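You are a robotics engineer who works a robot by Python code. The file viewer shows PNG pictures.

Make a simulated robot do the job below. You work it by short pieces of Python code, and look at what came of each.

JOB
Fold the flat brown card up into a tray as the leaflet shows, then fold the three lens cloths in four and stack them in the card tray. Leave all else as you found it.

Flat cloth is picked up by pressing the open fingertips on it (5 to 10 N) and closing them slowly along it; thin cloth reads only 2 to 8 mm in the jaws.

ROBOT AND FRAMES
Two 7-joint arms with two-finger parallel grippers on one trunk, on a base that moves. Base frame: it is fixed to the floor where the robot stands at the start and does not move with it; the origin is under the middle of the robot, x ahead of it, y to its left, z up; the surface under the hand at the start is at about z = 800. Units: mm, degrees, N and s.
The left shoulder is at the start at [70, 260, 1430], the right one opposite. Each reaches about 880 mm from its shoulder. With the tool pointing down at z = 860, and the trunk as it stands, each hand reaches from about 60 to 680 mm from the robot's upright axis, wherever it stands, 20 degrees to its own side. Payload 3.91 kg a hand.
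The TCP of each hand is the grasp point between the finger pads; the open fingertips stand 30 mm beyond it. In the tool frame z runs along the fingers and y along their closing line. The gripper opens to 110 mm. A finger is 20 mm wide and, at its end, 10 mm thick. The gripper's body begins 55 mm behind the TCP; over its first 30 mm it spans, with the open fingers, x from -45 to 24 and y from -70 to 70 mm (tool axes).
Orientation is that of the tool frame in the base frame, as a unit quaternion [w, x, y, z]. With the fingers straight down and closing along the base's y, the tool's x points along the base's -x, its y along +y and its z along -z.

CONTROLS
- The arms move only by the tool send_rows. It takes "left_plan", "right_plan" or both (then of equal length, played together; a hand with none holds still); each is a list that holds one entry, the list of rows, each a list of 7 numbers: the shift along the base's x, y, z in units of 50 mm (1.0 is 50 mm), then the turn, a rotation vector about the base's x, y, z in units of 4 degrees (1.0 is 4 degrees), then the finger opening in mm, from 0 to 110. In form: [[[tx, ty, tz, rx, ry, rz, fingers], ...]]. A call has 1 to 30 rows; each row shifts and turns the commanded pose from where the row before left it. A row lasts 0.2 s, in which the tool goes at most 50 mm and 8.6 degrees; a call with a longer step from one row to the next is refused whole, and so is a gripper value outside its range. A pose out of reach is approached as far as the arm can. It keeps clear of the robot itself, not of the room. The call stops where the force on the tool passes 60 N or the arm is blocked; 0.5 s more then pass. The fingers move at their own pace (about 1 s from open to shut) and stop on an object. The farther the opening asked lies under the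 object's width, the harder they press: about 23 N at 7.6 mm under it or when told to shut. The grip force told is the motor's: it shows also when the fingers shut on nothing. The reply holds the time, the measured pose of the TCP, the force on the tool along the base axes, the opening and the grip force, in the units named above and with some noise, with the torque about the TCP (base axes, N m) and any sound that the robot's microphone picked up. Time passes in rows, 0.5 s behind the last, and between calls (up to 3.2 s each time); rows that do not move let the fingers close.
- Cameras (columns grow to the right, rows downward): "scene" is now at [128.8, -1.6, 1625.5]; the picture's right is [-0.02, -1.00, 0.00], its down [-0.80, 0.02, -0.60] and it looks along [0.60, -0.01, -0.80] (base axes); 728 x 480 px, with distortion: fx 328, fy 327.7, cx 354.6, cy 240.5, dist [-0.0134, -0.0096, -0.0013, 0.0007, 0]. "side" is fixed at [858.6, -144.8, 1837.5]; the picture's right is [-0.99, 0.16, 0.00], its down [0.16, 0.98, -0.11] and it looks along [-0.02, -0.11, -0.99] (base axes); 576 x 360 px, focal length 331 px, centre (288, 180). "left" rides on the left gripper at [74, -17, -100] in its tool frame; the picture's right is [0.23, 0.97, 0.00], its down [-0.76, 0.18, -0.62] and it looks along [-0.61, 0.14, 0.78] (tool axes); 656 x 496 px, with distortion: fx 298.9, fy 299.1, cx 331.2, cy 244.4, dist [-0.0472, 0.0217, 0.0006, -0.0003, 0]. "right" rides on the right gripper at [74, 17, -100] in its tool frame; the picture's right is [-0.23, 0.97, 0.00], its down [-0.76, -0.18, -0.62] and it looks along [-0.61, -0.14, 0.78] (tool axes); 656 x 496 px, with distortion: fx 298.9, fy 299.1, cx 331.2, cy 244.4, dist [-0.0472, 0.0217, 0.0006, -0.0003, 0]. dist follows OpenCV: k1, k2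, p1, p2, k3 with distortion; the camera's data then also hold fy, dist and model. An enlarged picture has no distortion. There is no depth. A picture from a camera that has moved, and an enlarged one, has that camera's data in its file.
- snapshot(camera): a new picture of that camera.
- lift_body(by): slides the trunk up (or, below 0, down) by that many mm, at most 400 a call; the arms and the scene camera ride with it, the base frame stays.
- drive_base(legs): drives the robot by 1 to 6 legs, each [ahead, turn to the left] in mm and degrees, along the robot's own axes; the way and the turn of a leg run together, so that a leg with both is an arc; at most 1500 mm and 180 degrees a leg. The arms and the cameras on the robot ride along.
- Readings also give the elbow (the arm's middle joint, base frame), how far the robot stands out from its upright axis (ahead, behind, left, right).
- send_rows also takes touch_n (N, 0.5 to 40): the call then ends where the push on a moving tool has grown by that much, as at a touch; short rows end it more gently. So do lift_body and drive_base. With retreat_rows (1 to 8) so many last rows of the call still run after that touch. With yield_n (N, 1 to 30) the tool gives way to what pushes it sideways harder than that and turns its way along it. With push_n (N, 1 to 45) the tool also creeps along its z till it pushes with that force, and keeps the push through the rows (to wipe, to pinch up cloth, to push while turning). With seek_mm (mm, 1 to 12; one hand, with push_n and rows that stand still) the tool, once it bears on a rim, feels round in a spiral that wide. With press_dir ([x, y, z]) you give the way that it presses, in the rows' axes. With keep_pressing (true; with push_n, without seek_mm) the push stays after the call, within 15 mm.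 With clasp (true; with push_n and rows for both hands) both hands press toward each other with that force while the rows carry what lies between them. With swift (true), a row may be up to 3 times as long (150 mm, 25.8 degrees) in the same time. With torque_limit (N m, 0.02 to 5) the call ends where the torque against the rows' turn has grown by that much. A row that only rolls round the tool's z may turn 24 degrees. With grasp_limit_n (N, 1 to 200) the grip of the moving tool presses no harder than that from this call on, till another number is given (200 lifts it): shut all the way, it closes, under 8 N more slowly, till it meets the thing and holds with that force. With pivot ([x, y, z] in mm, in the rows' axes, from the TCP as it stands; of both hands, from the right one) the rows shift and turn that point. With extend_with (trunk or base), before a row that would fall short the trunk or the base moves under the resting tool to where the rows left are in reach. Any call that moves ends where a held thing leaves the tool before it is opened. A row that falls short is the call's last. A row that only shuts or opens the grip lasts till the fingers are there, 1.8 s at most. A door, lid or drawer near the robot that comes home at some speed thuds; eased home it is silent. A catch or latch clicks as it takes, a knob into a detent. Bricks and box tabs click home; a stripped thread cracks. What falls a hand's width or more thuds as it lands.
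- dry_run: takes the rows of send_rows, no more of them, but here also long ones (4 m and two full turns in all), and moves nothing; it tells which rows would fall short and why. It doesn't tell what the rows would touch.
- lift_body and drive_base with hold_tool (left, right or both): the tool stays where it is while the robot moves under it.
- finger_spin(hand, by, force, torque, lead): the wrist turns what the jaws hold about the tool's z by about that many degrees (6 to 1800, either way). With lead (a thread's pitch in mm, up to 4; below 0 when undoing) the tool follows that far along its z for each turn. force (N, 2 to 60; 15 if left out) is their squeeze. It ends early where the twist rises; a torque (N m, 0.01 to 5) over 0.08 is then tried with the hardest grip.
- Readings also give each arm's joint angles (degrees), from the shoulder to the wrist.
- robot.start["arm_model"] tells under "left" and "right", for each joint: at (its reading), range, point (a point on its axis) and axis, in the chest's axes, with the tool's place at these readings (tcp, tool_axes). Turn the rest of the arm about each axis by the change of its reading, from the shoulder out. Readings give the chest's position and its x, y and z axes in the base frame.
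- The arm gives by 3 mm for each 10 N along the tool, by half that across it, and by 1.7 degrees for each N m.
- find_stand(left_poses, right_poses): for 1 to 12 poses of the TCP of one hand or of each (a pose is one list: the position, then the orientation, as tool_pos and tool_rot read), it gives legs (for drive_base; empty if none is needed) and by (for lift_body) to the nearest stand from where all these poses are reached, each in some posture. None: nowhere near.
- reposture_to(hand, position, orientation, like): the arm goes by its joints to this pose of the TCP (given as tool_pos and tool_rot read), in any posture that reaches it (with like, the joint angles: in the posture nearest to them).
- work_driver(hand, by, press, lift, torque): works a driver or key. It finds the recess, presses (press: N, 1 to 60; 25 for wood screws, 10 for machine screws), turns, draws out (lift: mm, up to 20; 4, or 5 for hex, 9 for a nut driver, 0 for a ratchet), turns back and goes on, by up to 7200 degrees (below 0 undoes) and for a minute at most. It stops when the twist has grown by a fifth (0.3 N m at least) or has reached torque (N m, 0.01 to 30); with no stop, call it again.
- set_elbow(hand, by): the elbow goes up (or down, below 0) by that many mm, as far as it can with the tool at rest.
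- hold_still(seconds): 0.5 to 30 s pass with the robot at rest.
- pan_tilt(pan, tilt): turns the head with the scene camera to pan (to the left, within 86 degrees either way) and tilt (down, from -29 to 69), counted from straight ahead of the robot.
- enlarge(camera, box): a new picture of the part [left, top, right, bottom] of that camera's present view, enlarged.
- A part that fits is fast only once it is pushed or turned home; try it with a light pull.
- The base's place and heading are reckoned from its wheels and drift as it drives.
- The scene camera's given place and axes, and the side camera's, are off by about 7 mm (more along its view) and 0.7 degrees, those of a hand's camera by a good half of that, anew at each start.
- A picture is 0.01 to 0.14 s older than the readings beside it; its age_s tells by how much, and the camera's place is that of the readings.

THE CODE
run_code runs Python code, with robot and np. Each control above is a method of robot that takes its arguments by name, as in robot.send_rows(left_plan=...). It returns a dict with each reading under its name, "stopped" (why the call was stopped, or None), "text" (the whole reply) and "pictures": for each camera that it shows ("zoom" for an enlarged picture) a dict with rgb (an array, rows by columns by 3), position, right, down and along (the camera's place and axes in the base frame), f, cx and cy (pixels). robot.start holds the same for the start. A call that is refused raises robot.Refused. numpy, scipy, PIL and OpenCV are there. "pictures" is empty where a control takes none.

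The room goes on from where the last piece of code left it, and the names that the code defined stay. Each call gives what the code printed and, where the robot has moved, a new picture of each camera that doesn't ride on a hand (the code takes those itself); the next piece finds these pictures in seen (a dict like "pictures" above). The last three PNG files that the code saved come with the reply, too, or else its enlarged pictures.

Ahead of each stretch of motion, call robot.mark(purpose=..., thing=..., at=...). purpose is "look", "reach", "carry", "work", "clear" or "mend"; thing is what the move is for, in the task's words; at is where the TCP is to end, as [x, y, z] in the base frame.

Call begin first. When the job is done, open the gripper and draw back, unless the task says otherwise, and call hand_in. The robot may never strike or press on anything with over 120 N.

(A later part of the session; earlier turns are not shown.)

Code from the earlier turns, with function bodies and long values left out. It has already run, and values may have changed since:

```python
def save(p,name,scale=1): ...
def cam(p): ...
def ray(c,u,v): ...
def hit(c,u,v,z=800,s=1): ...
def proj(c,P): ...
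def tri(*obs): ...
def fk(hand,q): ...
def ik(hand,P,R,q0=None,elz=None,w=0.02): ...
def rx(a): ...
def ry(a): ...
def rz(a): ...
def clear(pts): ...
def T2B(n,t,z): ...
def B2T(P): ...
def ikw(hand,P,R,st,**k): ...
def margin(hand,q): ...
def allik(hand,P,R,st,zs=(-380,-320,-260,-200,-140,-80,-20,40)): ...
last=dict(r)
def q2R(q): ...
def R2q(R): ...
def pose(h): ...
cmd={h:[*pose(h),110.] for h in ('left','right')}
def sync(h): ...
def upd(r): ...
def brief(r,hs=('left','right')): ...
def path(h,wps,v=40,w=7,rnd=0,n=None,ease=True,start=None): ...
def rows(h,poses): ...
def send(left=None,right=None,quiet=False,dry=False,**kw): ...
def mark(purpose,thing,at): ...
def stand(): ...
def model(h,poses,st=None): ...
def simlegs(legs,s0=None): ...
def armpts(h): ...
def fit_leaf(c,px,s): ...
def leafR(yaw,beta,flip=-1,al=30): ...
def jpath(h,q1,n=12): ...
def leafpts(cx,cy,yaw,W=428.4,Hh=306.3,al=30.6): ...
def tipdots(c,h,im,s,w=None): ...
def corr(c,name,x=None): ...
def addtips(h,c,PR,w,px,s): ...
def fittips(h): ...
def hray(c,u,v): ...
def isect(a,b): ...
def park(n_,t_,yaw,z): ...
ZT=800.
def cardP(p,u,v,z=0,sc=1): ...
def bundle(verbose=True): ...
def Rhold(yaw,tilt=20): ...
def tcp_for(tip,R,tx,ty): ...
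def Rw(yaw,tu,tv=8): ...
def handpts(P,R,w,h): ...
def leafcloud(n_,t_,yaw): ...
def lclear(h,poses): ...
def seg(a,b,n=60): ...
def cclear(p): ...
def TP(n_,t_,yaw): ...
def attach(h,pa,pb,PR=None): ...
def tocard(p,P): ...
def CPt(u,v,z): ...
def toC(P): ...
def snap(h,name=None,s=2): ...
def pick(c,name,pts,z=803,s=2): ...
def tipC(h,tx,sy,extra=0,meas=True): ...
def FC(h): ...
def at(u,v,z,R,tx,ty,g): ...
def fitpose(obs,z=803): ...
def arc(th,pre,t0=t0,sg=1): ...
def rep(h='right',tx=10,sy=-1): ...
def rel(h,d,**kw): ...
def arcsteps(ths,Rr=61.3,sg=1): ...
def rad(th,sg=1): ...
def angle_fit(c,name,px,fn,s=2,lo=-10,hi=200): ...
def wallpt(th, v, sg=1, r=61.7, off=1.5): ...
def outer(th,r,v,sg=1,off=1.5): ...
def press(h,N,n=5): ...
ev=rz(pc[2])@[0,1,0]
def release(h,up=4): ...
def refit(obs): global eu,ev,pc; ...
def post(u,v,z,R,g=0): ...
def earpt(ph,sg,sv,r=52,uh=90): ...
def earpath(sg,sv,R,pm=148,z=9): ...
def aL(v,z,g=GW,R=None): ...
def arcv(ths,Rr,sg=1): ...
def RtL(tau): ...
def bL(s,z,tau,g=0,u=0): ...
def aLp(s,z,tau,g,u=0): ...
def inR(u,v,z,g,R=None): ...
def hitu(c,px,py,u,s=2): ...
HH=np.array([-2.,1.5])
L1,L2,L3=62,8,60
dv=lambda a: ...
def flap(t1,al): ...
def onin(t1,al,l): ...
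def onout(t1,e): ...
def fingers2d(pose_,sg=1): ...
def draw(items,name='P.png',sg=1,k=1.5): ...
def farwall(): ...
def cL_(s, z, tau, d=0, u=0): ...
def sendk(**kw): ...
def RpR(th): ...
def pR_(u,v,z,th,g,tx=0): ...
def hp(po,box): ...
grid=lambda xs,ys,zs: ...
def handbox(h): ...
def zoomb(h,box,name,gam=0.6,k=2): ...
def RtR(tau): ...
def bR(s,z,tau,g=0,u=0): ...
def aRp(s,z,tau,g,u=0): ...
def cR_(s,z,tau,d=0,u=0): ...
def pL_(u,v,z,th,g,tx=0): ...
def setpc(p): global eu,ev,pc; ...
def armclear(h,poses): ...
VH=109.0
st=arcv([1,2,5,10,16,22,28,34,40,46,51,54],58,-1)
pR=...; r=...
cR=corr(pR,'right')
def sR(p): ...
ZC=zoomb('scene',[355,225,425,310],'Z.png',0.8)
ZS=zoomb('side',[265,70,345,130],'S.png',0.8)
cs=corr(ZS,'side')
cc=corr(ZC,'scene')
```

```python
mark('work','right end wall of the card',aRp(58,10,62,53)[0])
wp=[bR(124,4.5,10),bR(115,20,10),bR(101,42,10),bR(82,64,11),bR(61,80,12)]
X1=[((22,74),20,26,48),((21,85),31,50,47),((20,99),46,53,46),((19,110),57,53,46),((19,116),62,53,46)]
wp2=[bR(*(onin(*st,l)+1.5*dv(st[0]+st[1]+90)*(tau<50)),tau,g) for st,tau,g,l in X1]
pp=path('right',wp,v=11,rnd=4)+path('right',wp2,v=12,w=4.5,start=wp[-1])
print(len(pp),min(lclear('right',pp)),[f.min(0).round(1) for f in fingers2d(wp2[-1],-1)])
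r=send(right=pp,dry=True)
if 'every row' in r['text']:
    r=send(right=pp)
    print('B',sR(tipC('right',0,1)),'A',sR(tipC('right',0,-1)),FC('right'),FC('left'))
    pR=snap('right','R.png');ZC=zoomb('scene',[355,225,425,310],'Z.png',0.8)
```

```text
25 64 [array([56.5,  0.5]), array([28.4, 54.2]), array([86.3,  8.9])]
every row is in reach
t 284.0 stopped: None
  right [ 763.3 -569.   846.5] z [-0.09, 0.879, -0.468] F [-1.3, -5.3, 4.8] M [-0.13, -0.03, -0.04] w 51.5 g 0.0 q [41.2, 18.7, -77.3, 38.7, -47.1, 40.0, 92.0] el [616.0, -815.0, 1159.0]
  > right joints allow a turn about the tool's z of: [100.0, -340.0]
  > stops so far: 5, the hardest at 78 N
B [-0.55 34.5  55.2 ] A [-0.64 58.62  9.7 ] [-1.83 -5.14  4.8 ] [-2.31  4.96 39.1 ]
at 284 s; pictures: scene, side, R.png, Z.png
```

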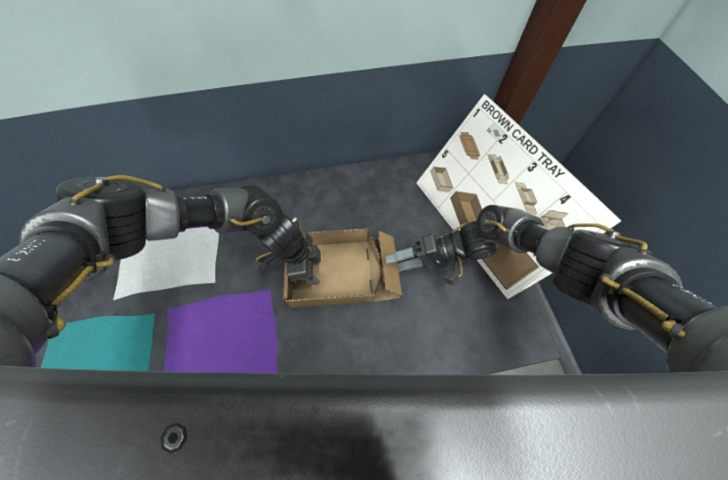

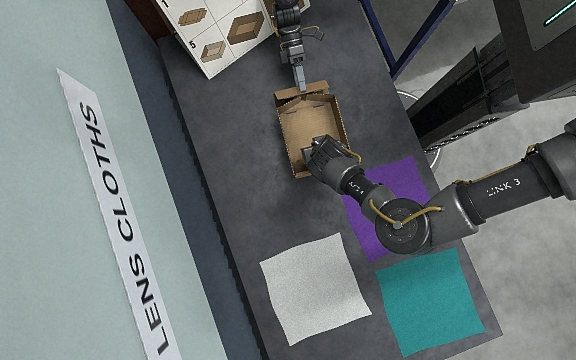

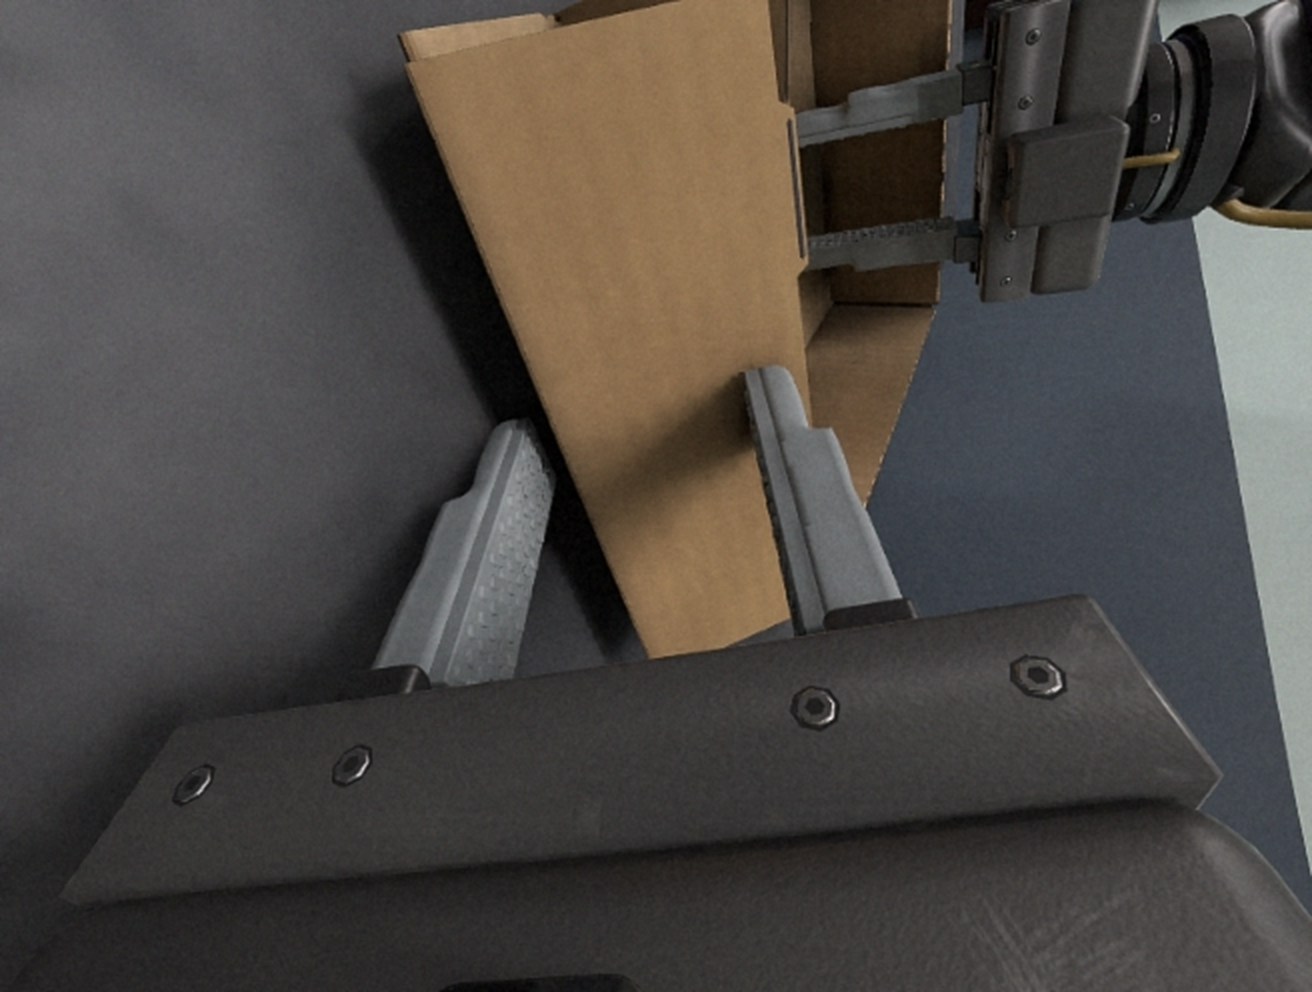

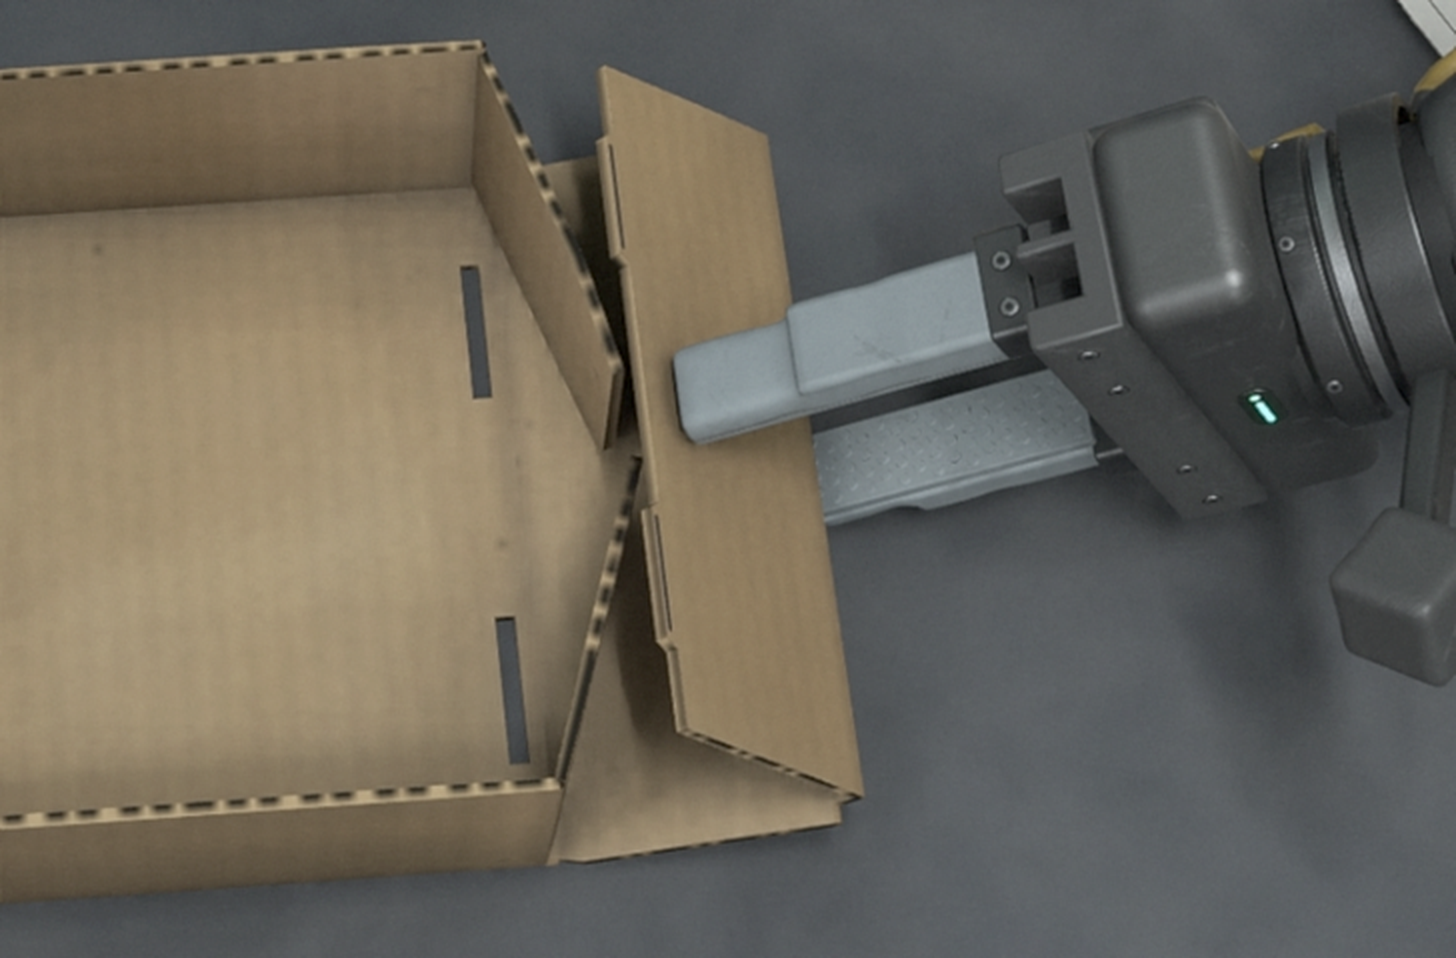

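```python
cR=corr(pR,'right');cc=corr(ZC,'scene')
for nm,o in [('c1 near',[(cc,841,823,2),(cR,400,35,2)]),('c2 near',[(cc,862,797,2),(cR,408,66,2)]),('tab -28',[(cc,654,505,2),(cR,799,274,2)])]:
    P,e=tri(*o);print(nm,sR(toC(P)),e)
print(last['right_ft_torque'])
```

```text
c1 near [-86.73  59.56  16.4 ] [0.3, 0.3]
c2 near [-82.42  64.32  20.47] [0.4, 0.4]
tab -28 [-28.26  21.5   65.41] [0.8, 0.8]
[-0.13, -0.03, -0.04]
at 284 s; pictures: none, as the robot has not moved
```

```python
X2=[((13,120),62,47,3),((22,112),62,46,5),((36,98),62,46,7)]
wp=[aRp(*onout(st[0],e),tau,g) for st,tau,g,e in X2]
mark('work','right end wall of the card',aRp(*onout(90,15),51,46)[0])
r=send(right=path('right',wp[:1],n=2)+path('right',wp[1:],v=4,start=wp[0],ease=False),touch_n=13)
print('B',sR(tipC('right',0,1)),'A',sR(tipC('right',0,-1)),FC('right'),FC('left'))
pR=snap('right','R.png');ZC=zoomb('scene',[280,220,425,315],'Z.png',0.8)
```

```text
t 286.3 stopped: stopped in row 8 (right hand): the force on the tool changed by as much as was asked; the commanded pose now lies on the row's line, as far along as the tool got
  right [ 762.6 -564.7  858.8] z [-0.082, 0.868, -0.489] F [0.4, -3.0, -6.2] M [-0.2, -0.01, -0.03] w 46.9 g 4.6 q [39.6, 21.9, -72.2, 47.7, -48.1, 32.1, 94.1] el [607.0, -836.0, 1159.0]
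  > right joints allow a turn about the tool's z of: [120.0, -330.0]
  > stops so far: 5, the hardest at 78 N
  > stopped in row 8 (right hand): the force on the tool changed by as much as was asked; the commanded pose now lies on the row's line, as far along as the tool got
B [-0.62 31.08 64.58] A [-0.65 54.02 23.67] [ 0.09 -3.03 -6.2 ] [-2.95  5.53 36.5 ]
at 286 s; pictures: scene, side, R.png, Z.png
```

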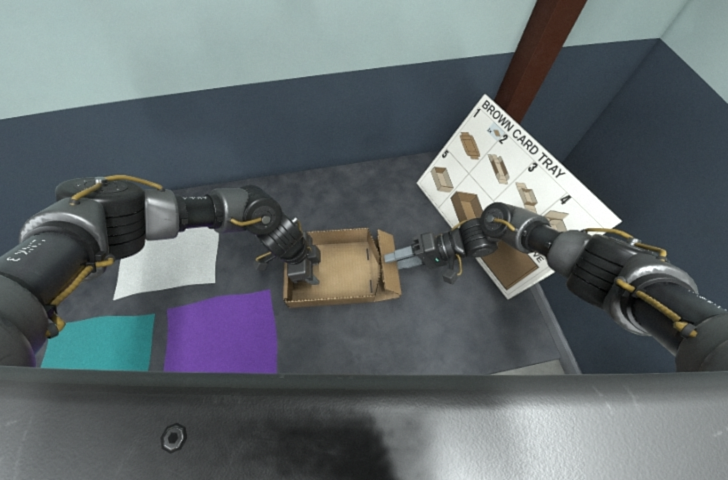

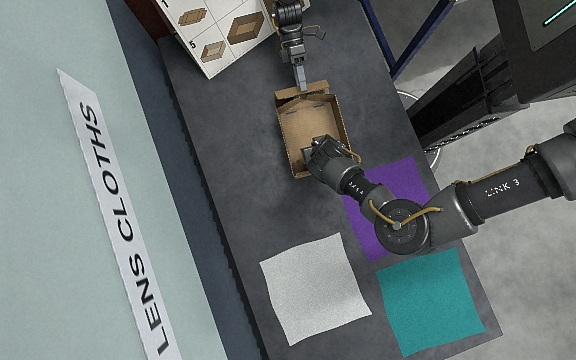

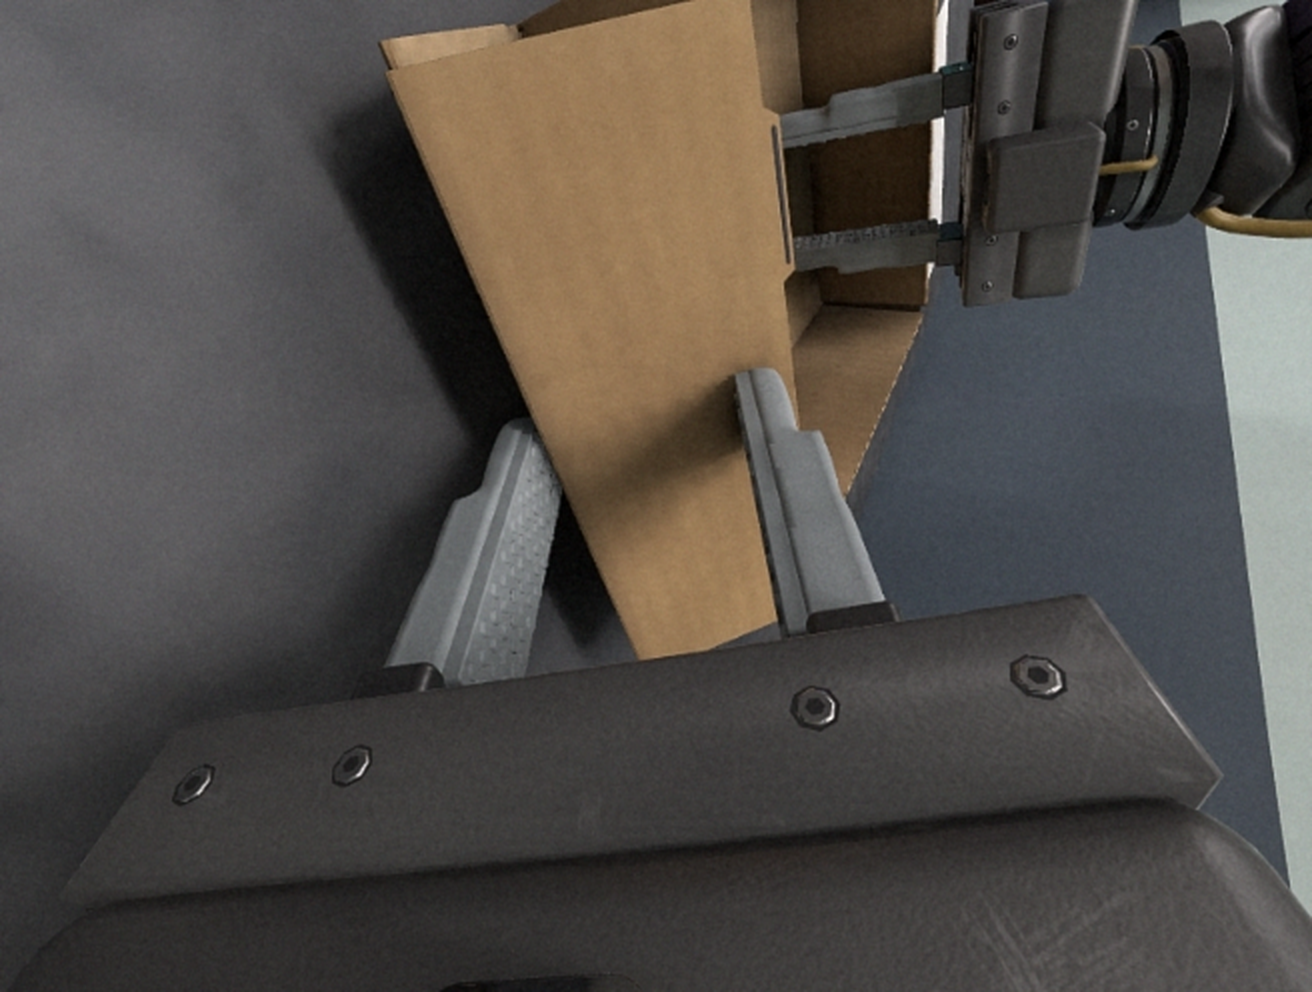

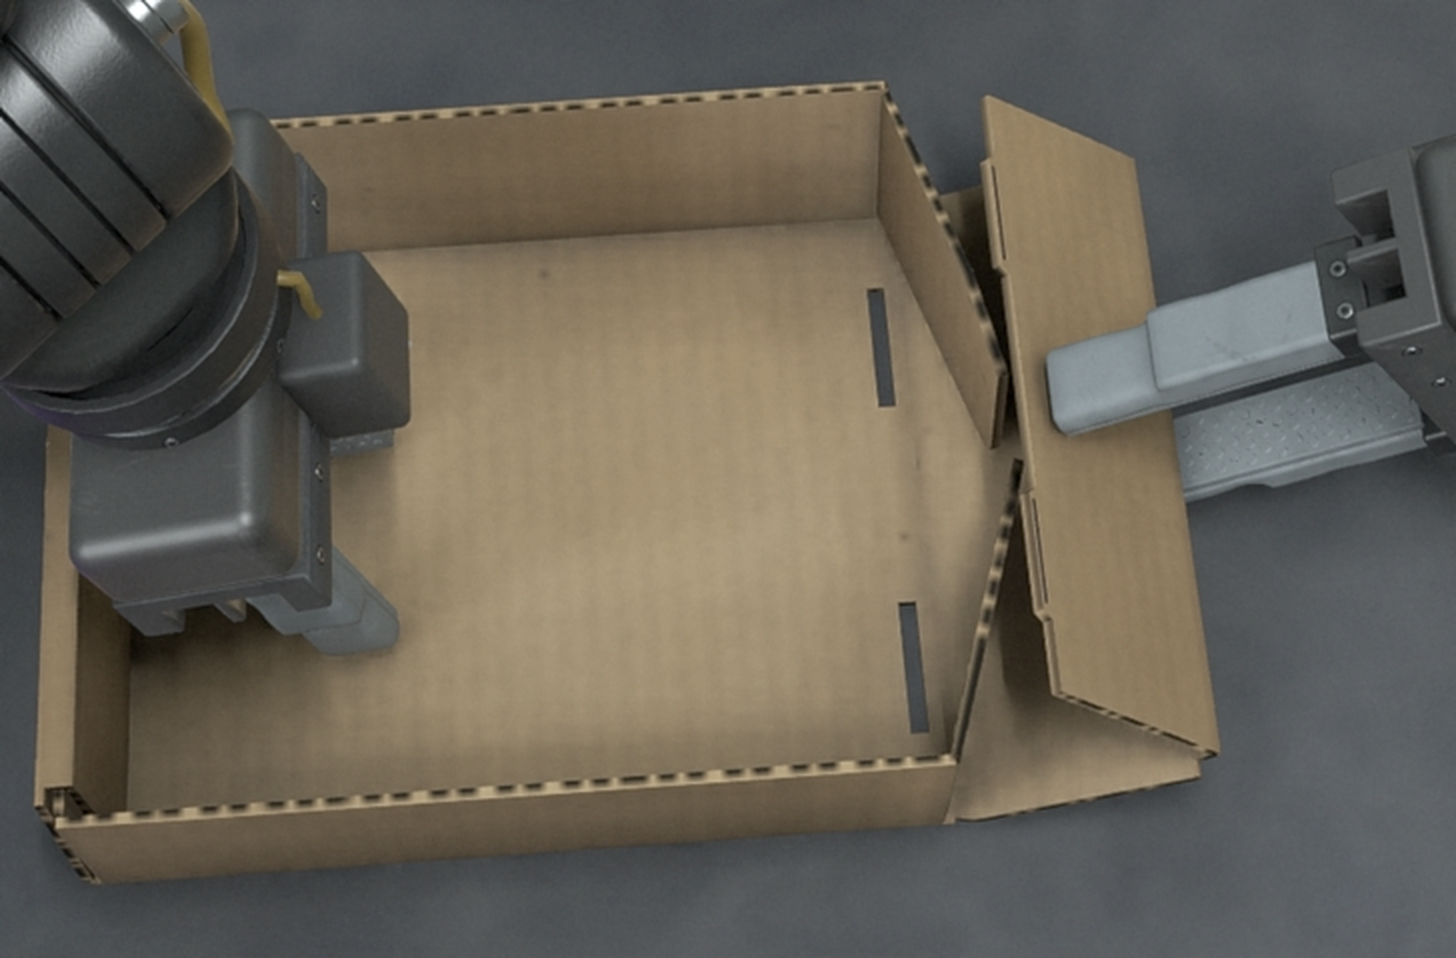

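```python
ZS=zoomb('side',[265,70,365,190],'S.png',0.8)
cc=corr(ZC,'scene');cR=corr(pR,'right')
print('near wall top',sR(toC(hit(cc,955,758,ZT+64,2))),toC(hit(cc,60,822,ZT+64,2)),'far',sR(toC(hit(cc,885,85,ZT+63.6,2))))
print('near base',sR(toC(hit(cc,948,823,ZT,2))),toC(hit(cc,97,883,ZT,2)))
P,e=tri((cc,1199,777,2),(cR,380,42,2));print('c1',sR(toC(P)),e)
pL=snap('left','L.png')
```

```text
near wall top [-91.01  -5.67  64.  ] [-90.78 104.61  64.  ] far [92.28 -4.72 63.6 ]
near base [-86.01  -3.54   0.  ] [-85.43 107.46  -0.  ]
c1 [-86.64  56.89  24.38] [0.2, 0.2]
at 286 s; pictures: S.png, L.png
```

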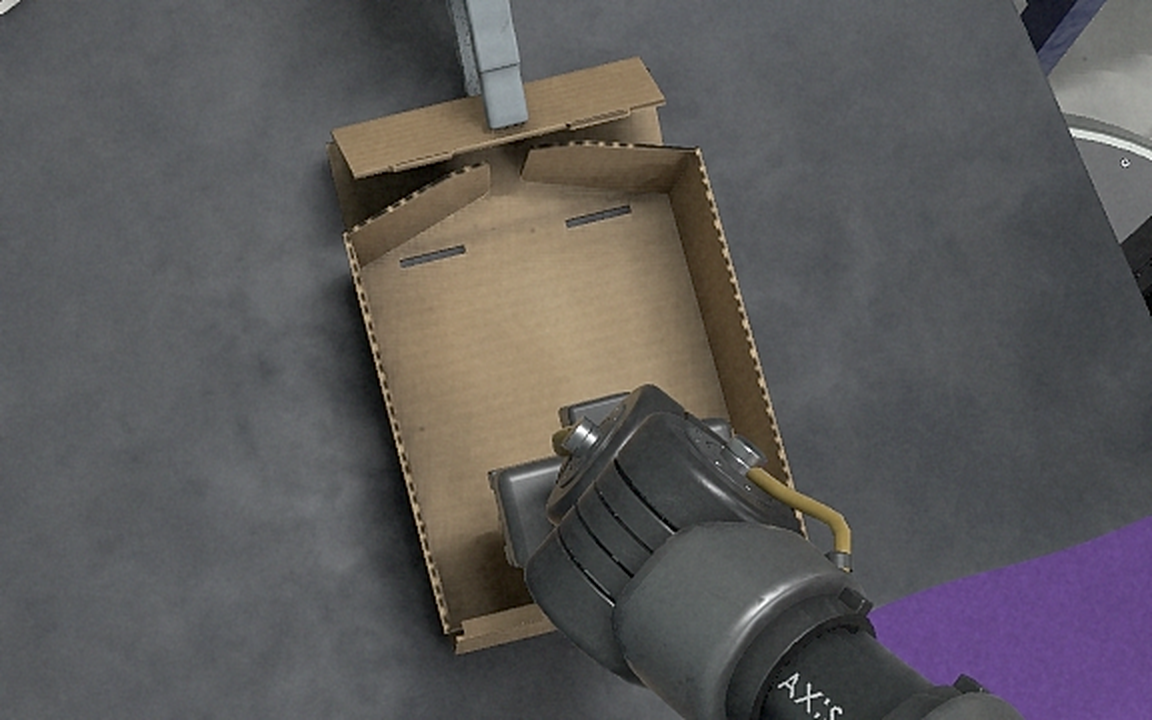

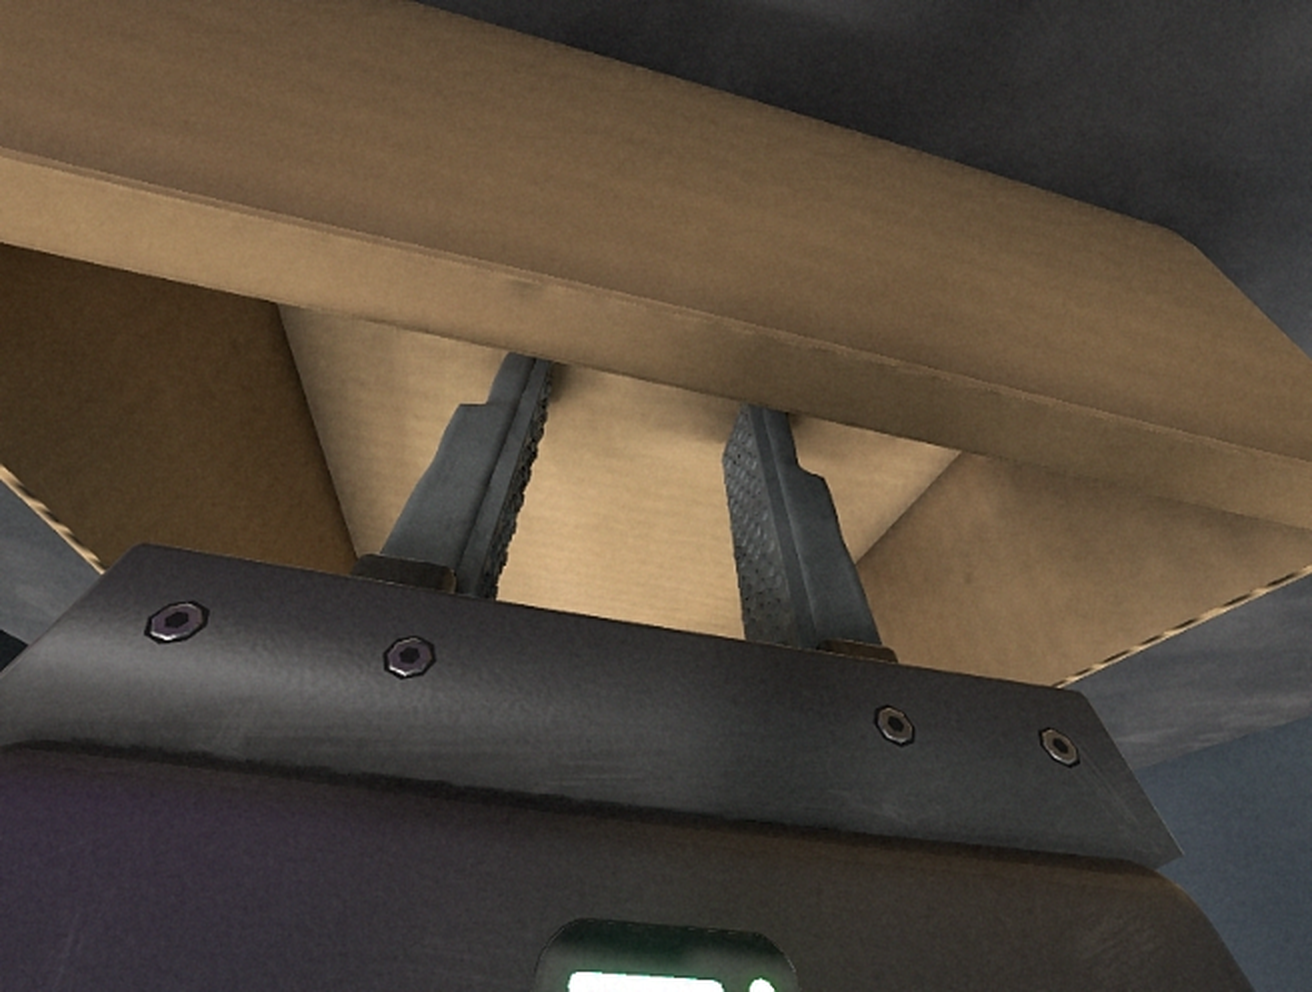

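```python
sync('right');cmd['right'][0]=cmd['right'][0]+[0,0,1.5];cmd['right'][2]=46
wa=[aRp(58,11,62,46),aRp(57.5,10.2,53,42),aRp(57,9.6,44,39)]
mark('mend','ears at the right end',wa[-1][0])
r=send(right=path('right',wa,v=6,w=4.5))
print('B',sR(tipC('right',0,1)),'A',sR(tipC('right',0,-1)),FC('right'),FC('left'))
pR=snap('right','R.png');ZC=zoomb('scene',[355,225,425,310],'Z.png',0.8);ZS=zoomb('side',[265,70,345,130],'S.png',0.8)
```

```text
t 288.4 stopped: None
  right [ 762.9 -558.8  847.5] z [-0.071, 0.695, -0.715] F [-0.4, -3.5, 1.9] M [0.02, -0.04, -0.04] w 40.5 g 1.4 q [40.2, 22.7, -71.5, 58.6, -49.2, 9.2, 101.4] el [609.0, -841.0, 1163.0]
  > right joints allow a turn about the tool's z of: [140.0, -320.0]
  > stops so far: 5, the hardest at 78 N
B [ 0.02 27.42 40.2 ] A [ 0.09 56.39 11.89] [-0.75 -3.44  1.9 ] [-2.4   5.07 36.8 ]
at 288 s; pictures: scene, side, R.png, Z.png, S.png
```

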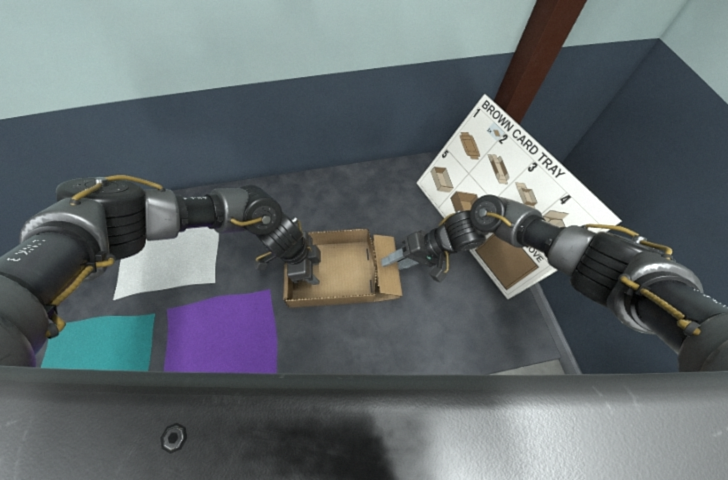

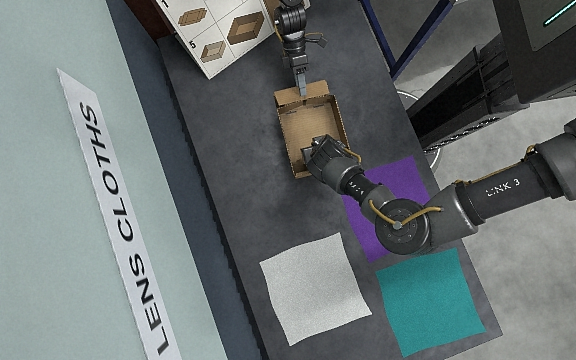

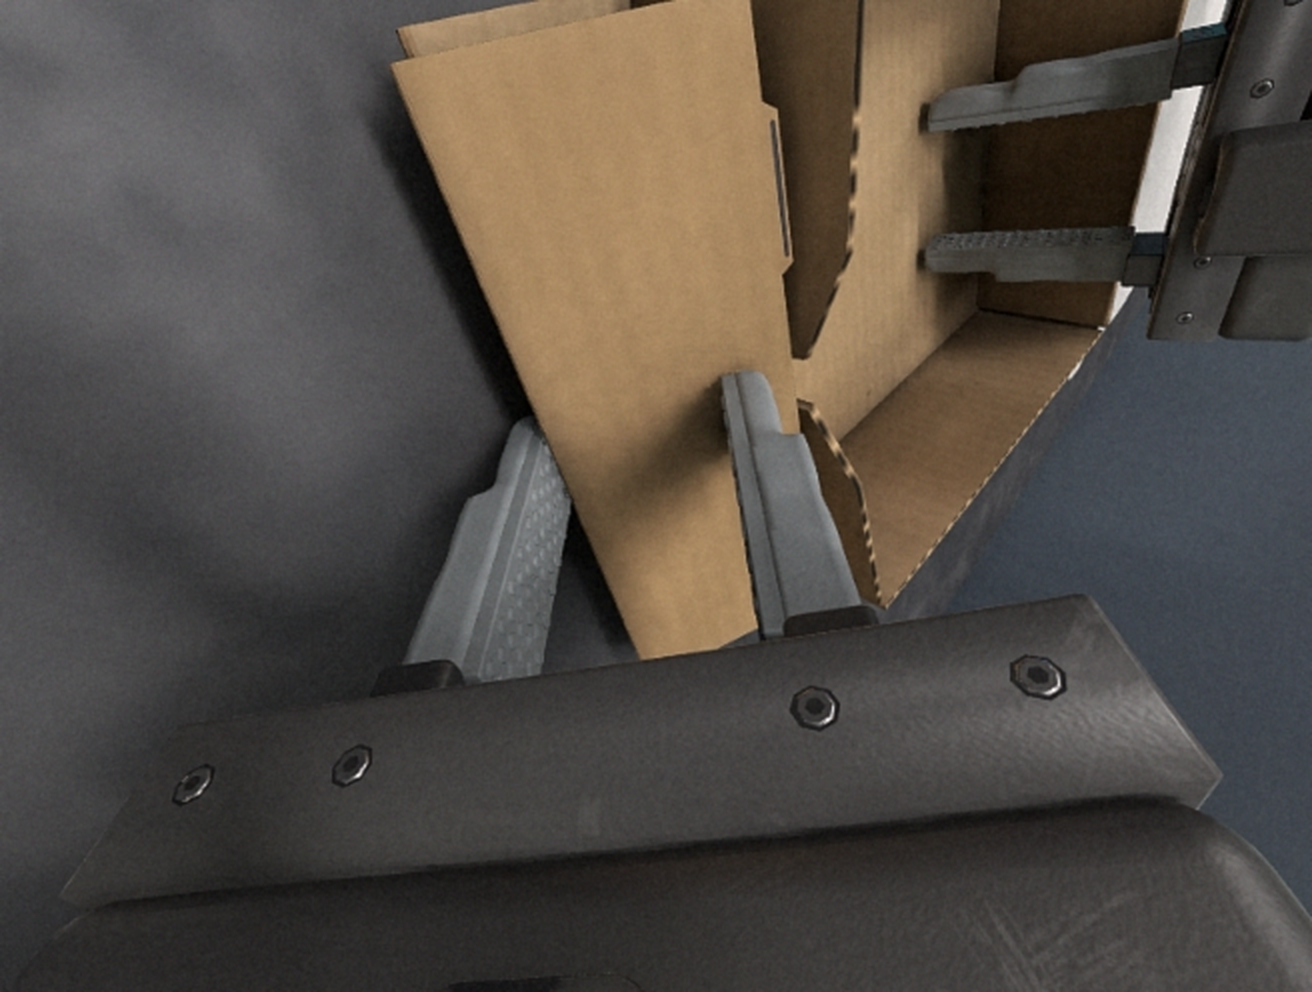

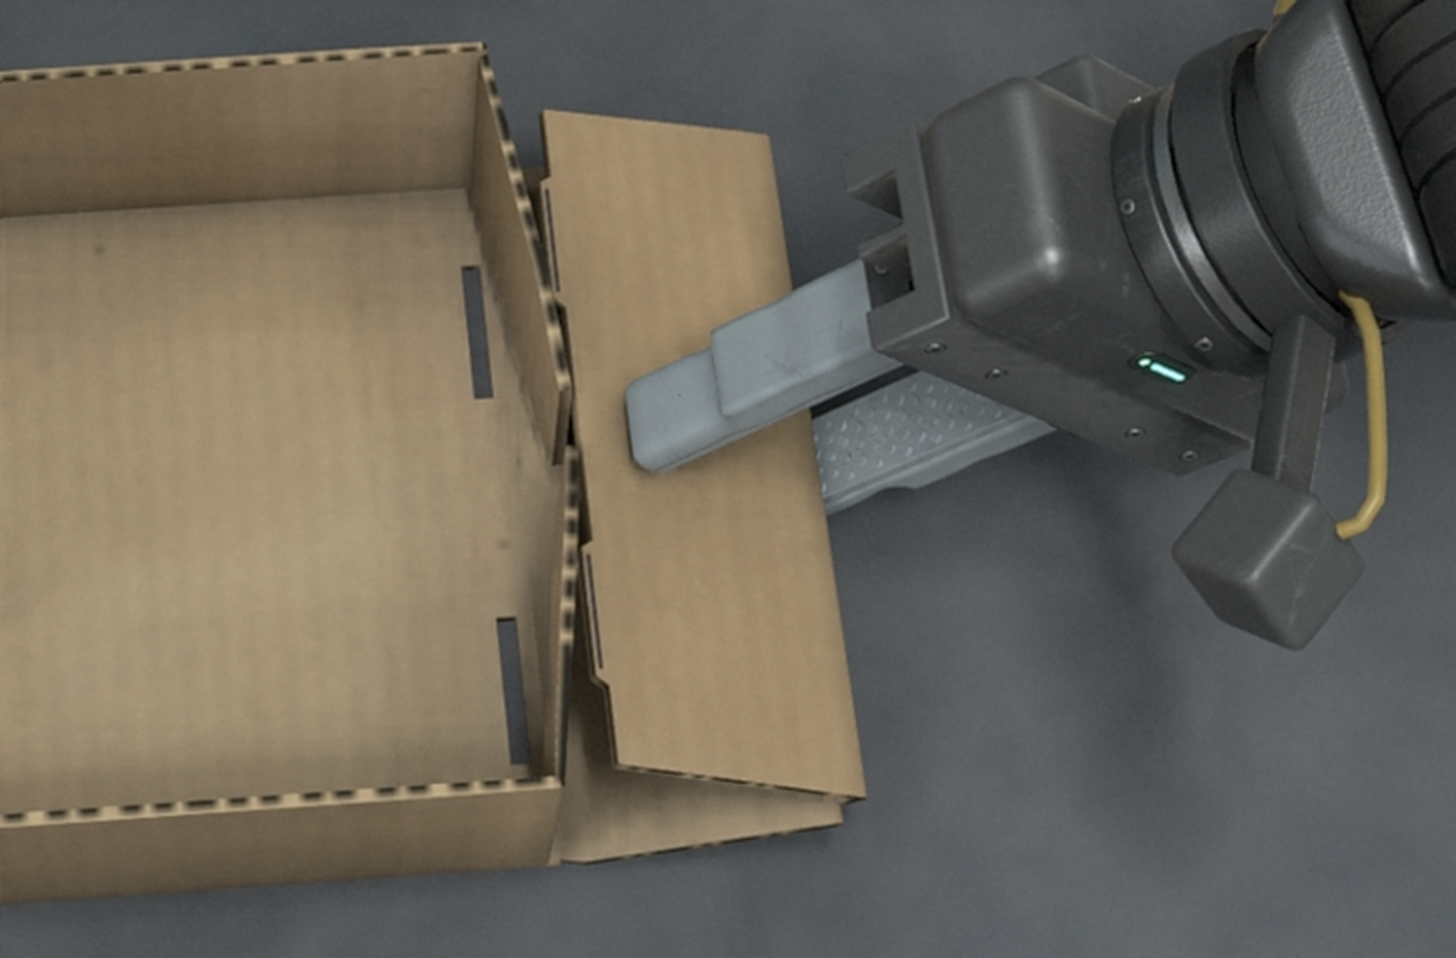

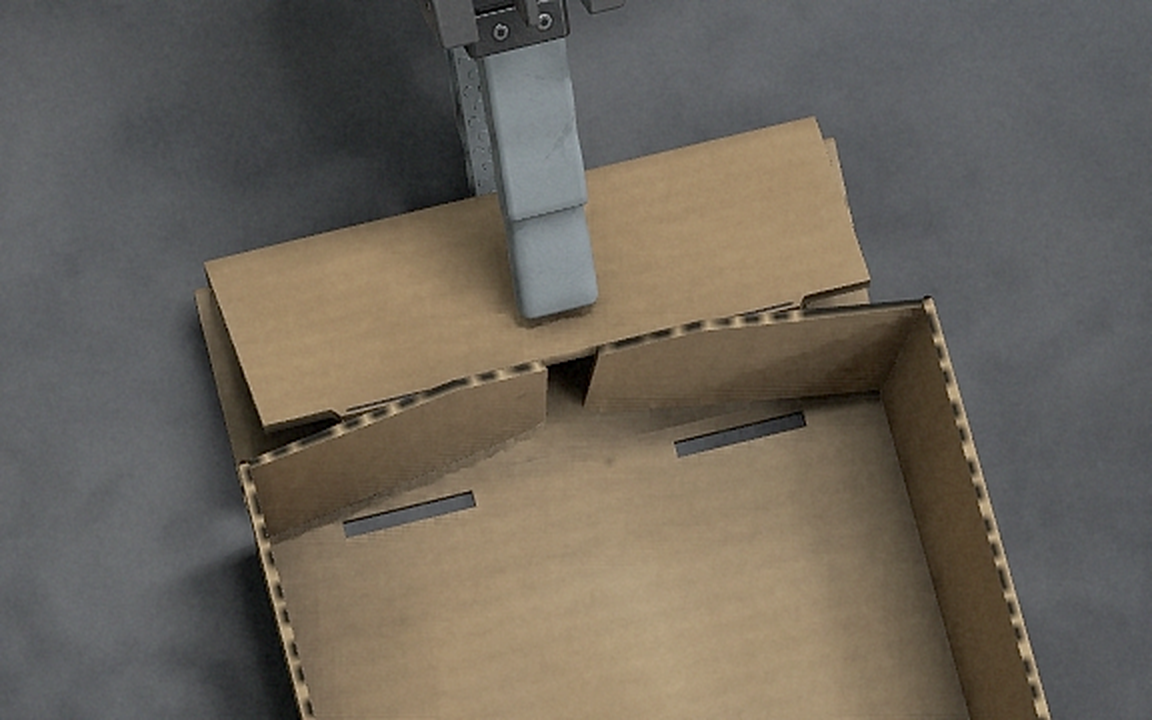

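```python
pl=snap('left','l.png');pr=snap('right','r.png')
z=zoomb('scene',[330,0,630,200],'z.png',0.8,1)
print(HH,L1,L2,L3)
```

```text
[-2.   1.5] 62 8 60
at 288 s; pictures: l.png, r.png, z.png
```

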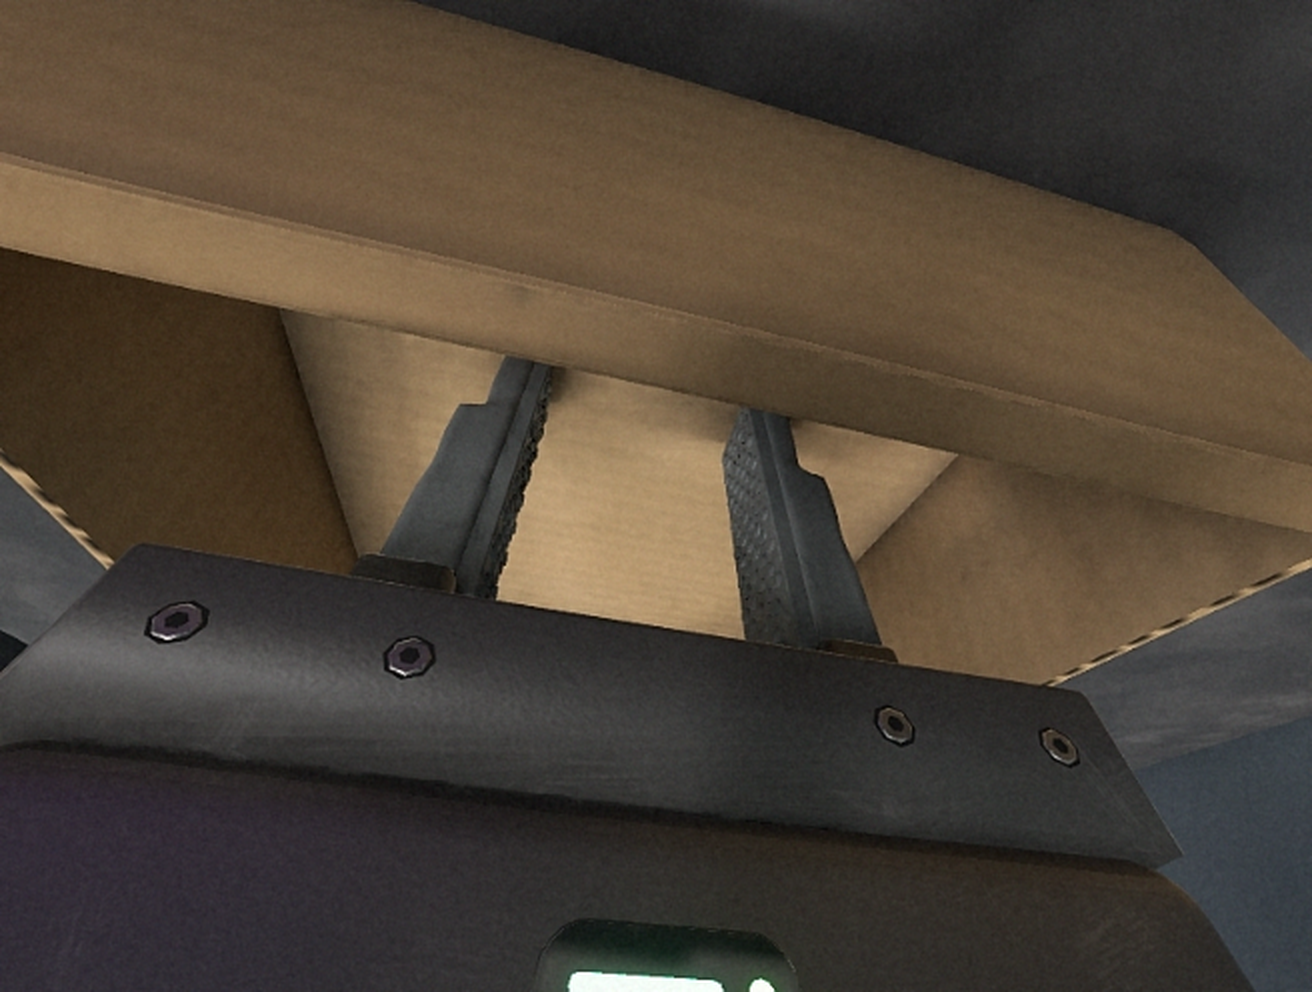

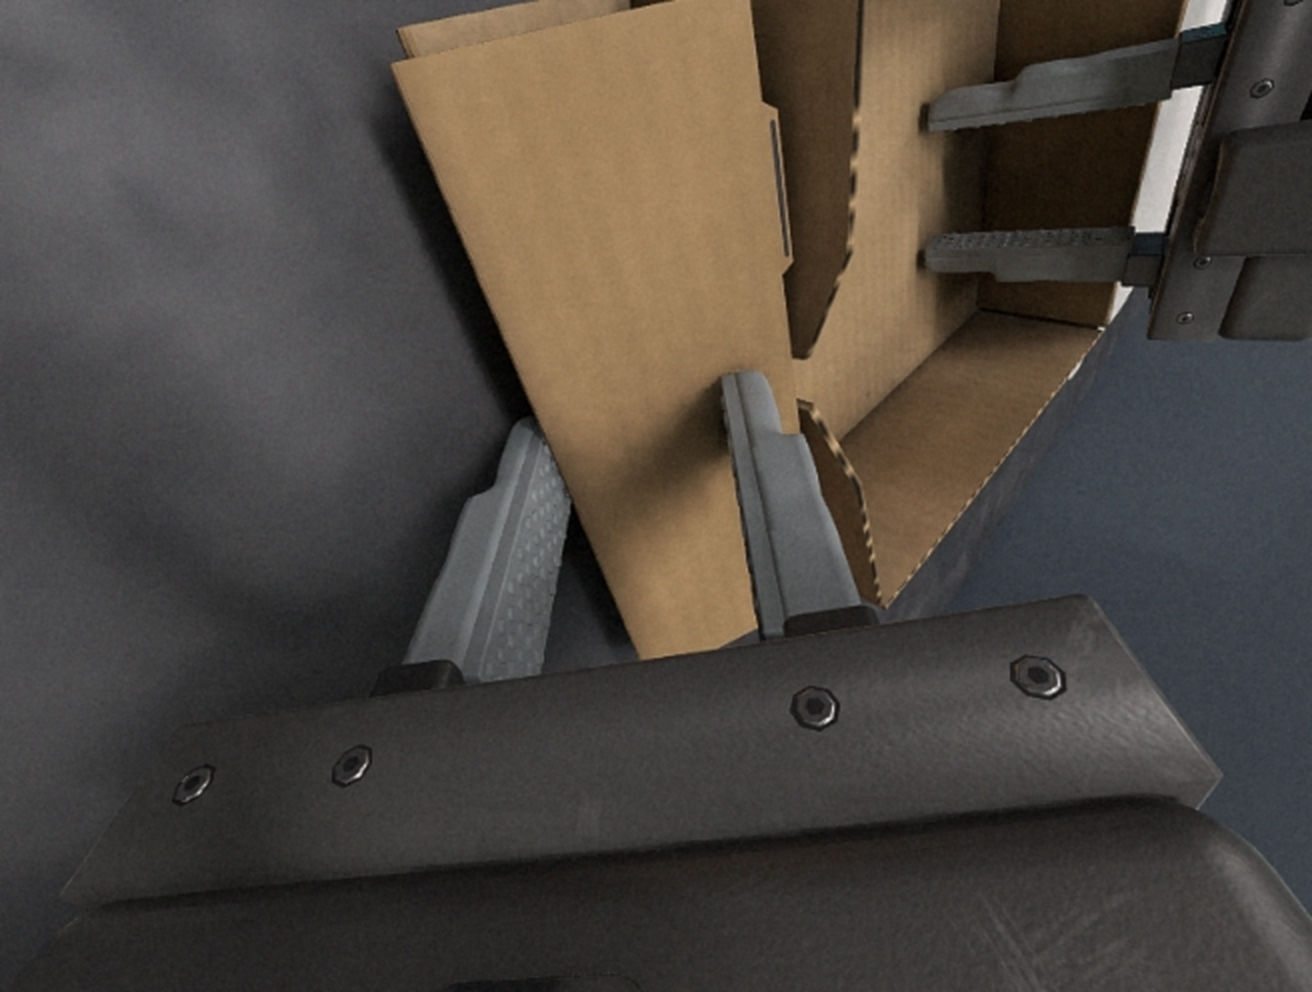

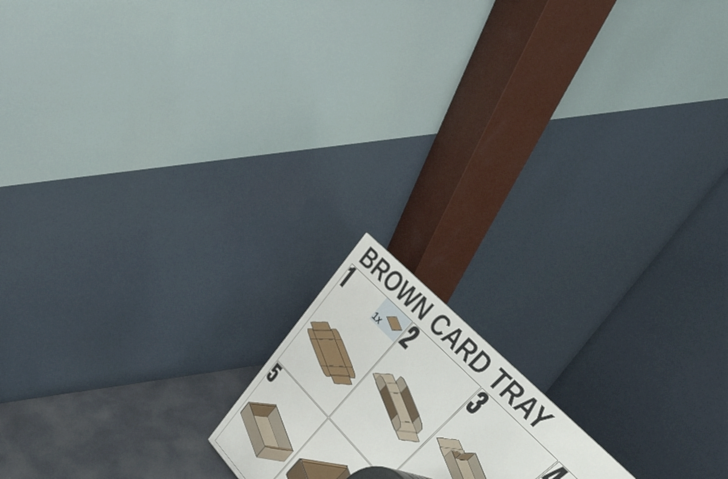

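```python
a2=aRp(57,9.6,44,39);a3=aRp(54.1,20.2,38,39.6);a3b=aRp(49.5,29.9,32,40)
X=[(50,9,58),(65,11,61),(78,13,57),(90,15,51)]
items=[((13,140),a2),((22,135),a3),((32,128),a3b)]+[((t,115),aRp(*onout(t,e),tau,46)) for t,e,tau in X]
draw(items,'P.png',-1,1.3)
for st,po in items:
    P,R,g=po;A=sR(toC(P+R@[0,-g/2,30]));B=sR(toC(P+R@[0,g/2,30]));print(st,A[1:].round(1),B[1:].round(1),flap(*st)[2].round(1))
print(sR(tipC('right',0,-1)),sR(tipC('right',0,1)),FC('right'),FC('left'))
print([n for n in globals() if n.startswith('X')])
```

```text
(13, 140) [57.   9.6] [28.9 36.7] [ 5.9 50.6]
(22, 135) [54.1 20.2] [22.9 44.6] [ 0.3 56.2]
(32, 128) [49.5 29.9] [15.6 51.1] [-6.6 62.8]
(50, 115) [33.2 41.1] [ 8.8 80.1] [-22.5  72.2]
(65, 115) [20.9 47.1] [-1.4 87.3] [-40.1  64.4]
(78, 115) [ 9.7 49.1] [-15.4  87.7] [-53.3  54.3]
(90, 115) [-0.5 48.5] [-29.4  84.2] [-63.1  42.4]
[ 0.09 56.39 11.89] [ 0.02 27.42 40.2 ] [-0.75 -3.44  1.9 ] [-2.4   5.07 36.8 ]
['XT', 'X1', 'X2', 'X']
at 288 s; pictures: P.png
```

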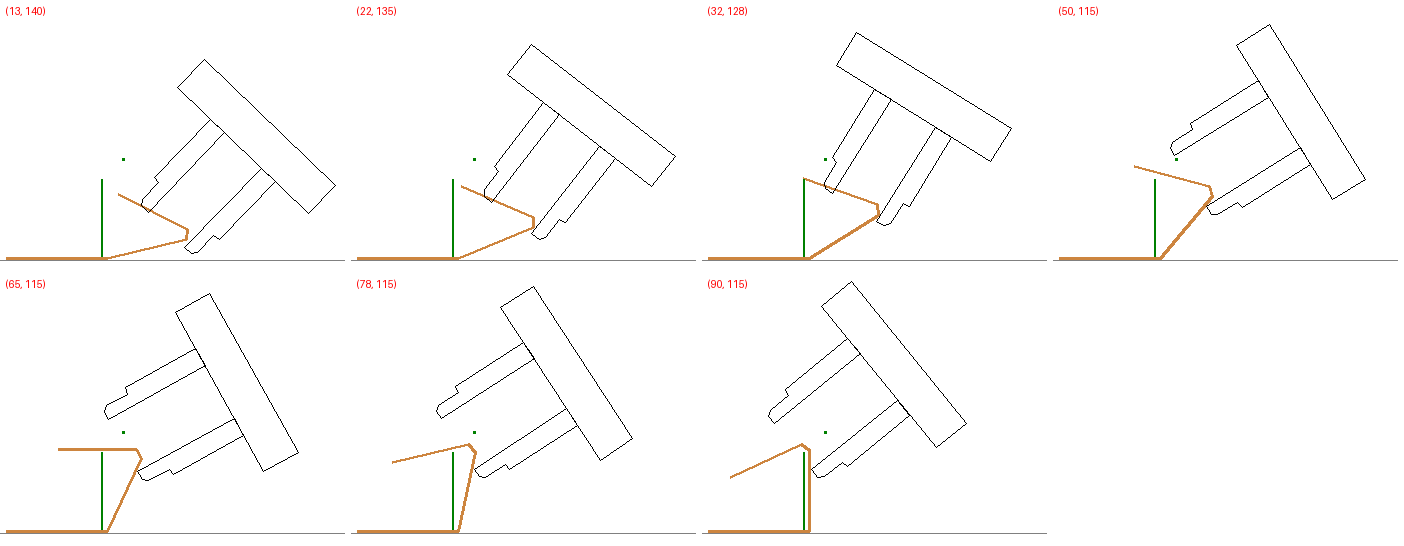

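```python
mark('work','right end wall of the card tray',a3b[0])
r=send(right=path('right',[a3,a3b],v=4,w=2.5),touch_n=9)
print(sR(tipC('right',0,-1)),sR(tipC('right',0,1)),FC('right'),FC('left'))
pr=snap('right','r.png')
```

```text
t 290.6 stopped: None
  right [ 761.4 -544.3  867.6] z [-0.054, 0.53, -0.846] F [0.5, -4.6, -0.6] M [0.01, -0.1, -0.03] w 40.7 g 1.5 q [42.8, 22.1, -72.1, 69.5, -53.9, -8.7, 112.4] el [621.0, -837.0, 1173.0]
  > right joints allow a turn about the tool's z of: [110.0, -330.0]
  > stops so far: 5, the hardest at 78 N
[-0.08 49.53 31.37] [ 0.16 15.09 53.06] [ 0.03 -4.63 -0.6 ] [-2.49  5.18 37.2 ]
at 291 s; pictures: scene, side, r.png
```

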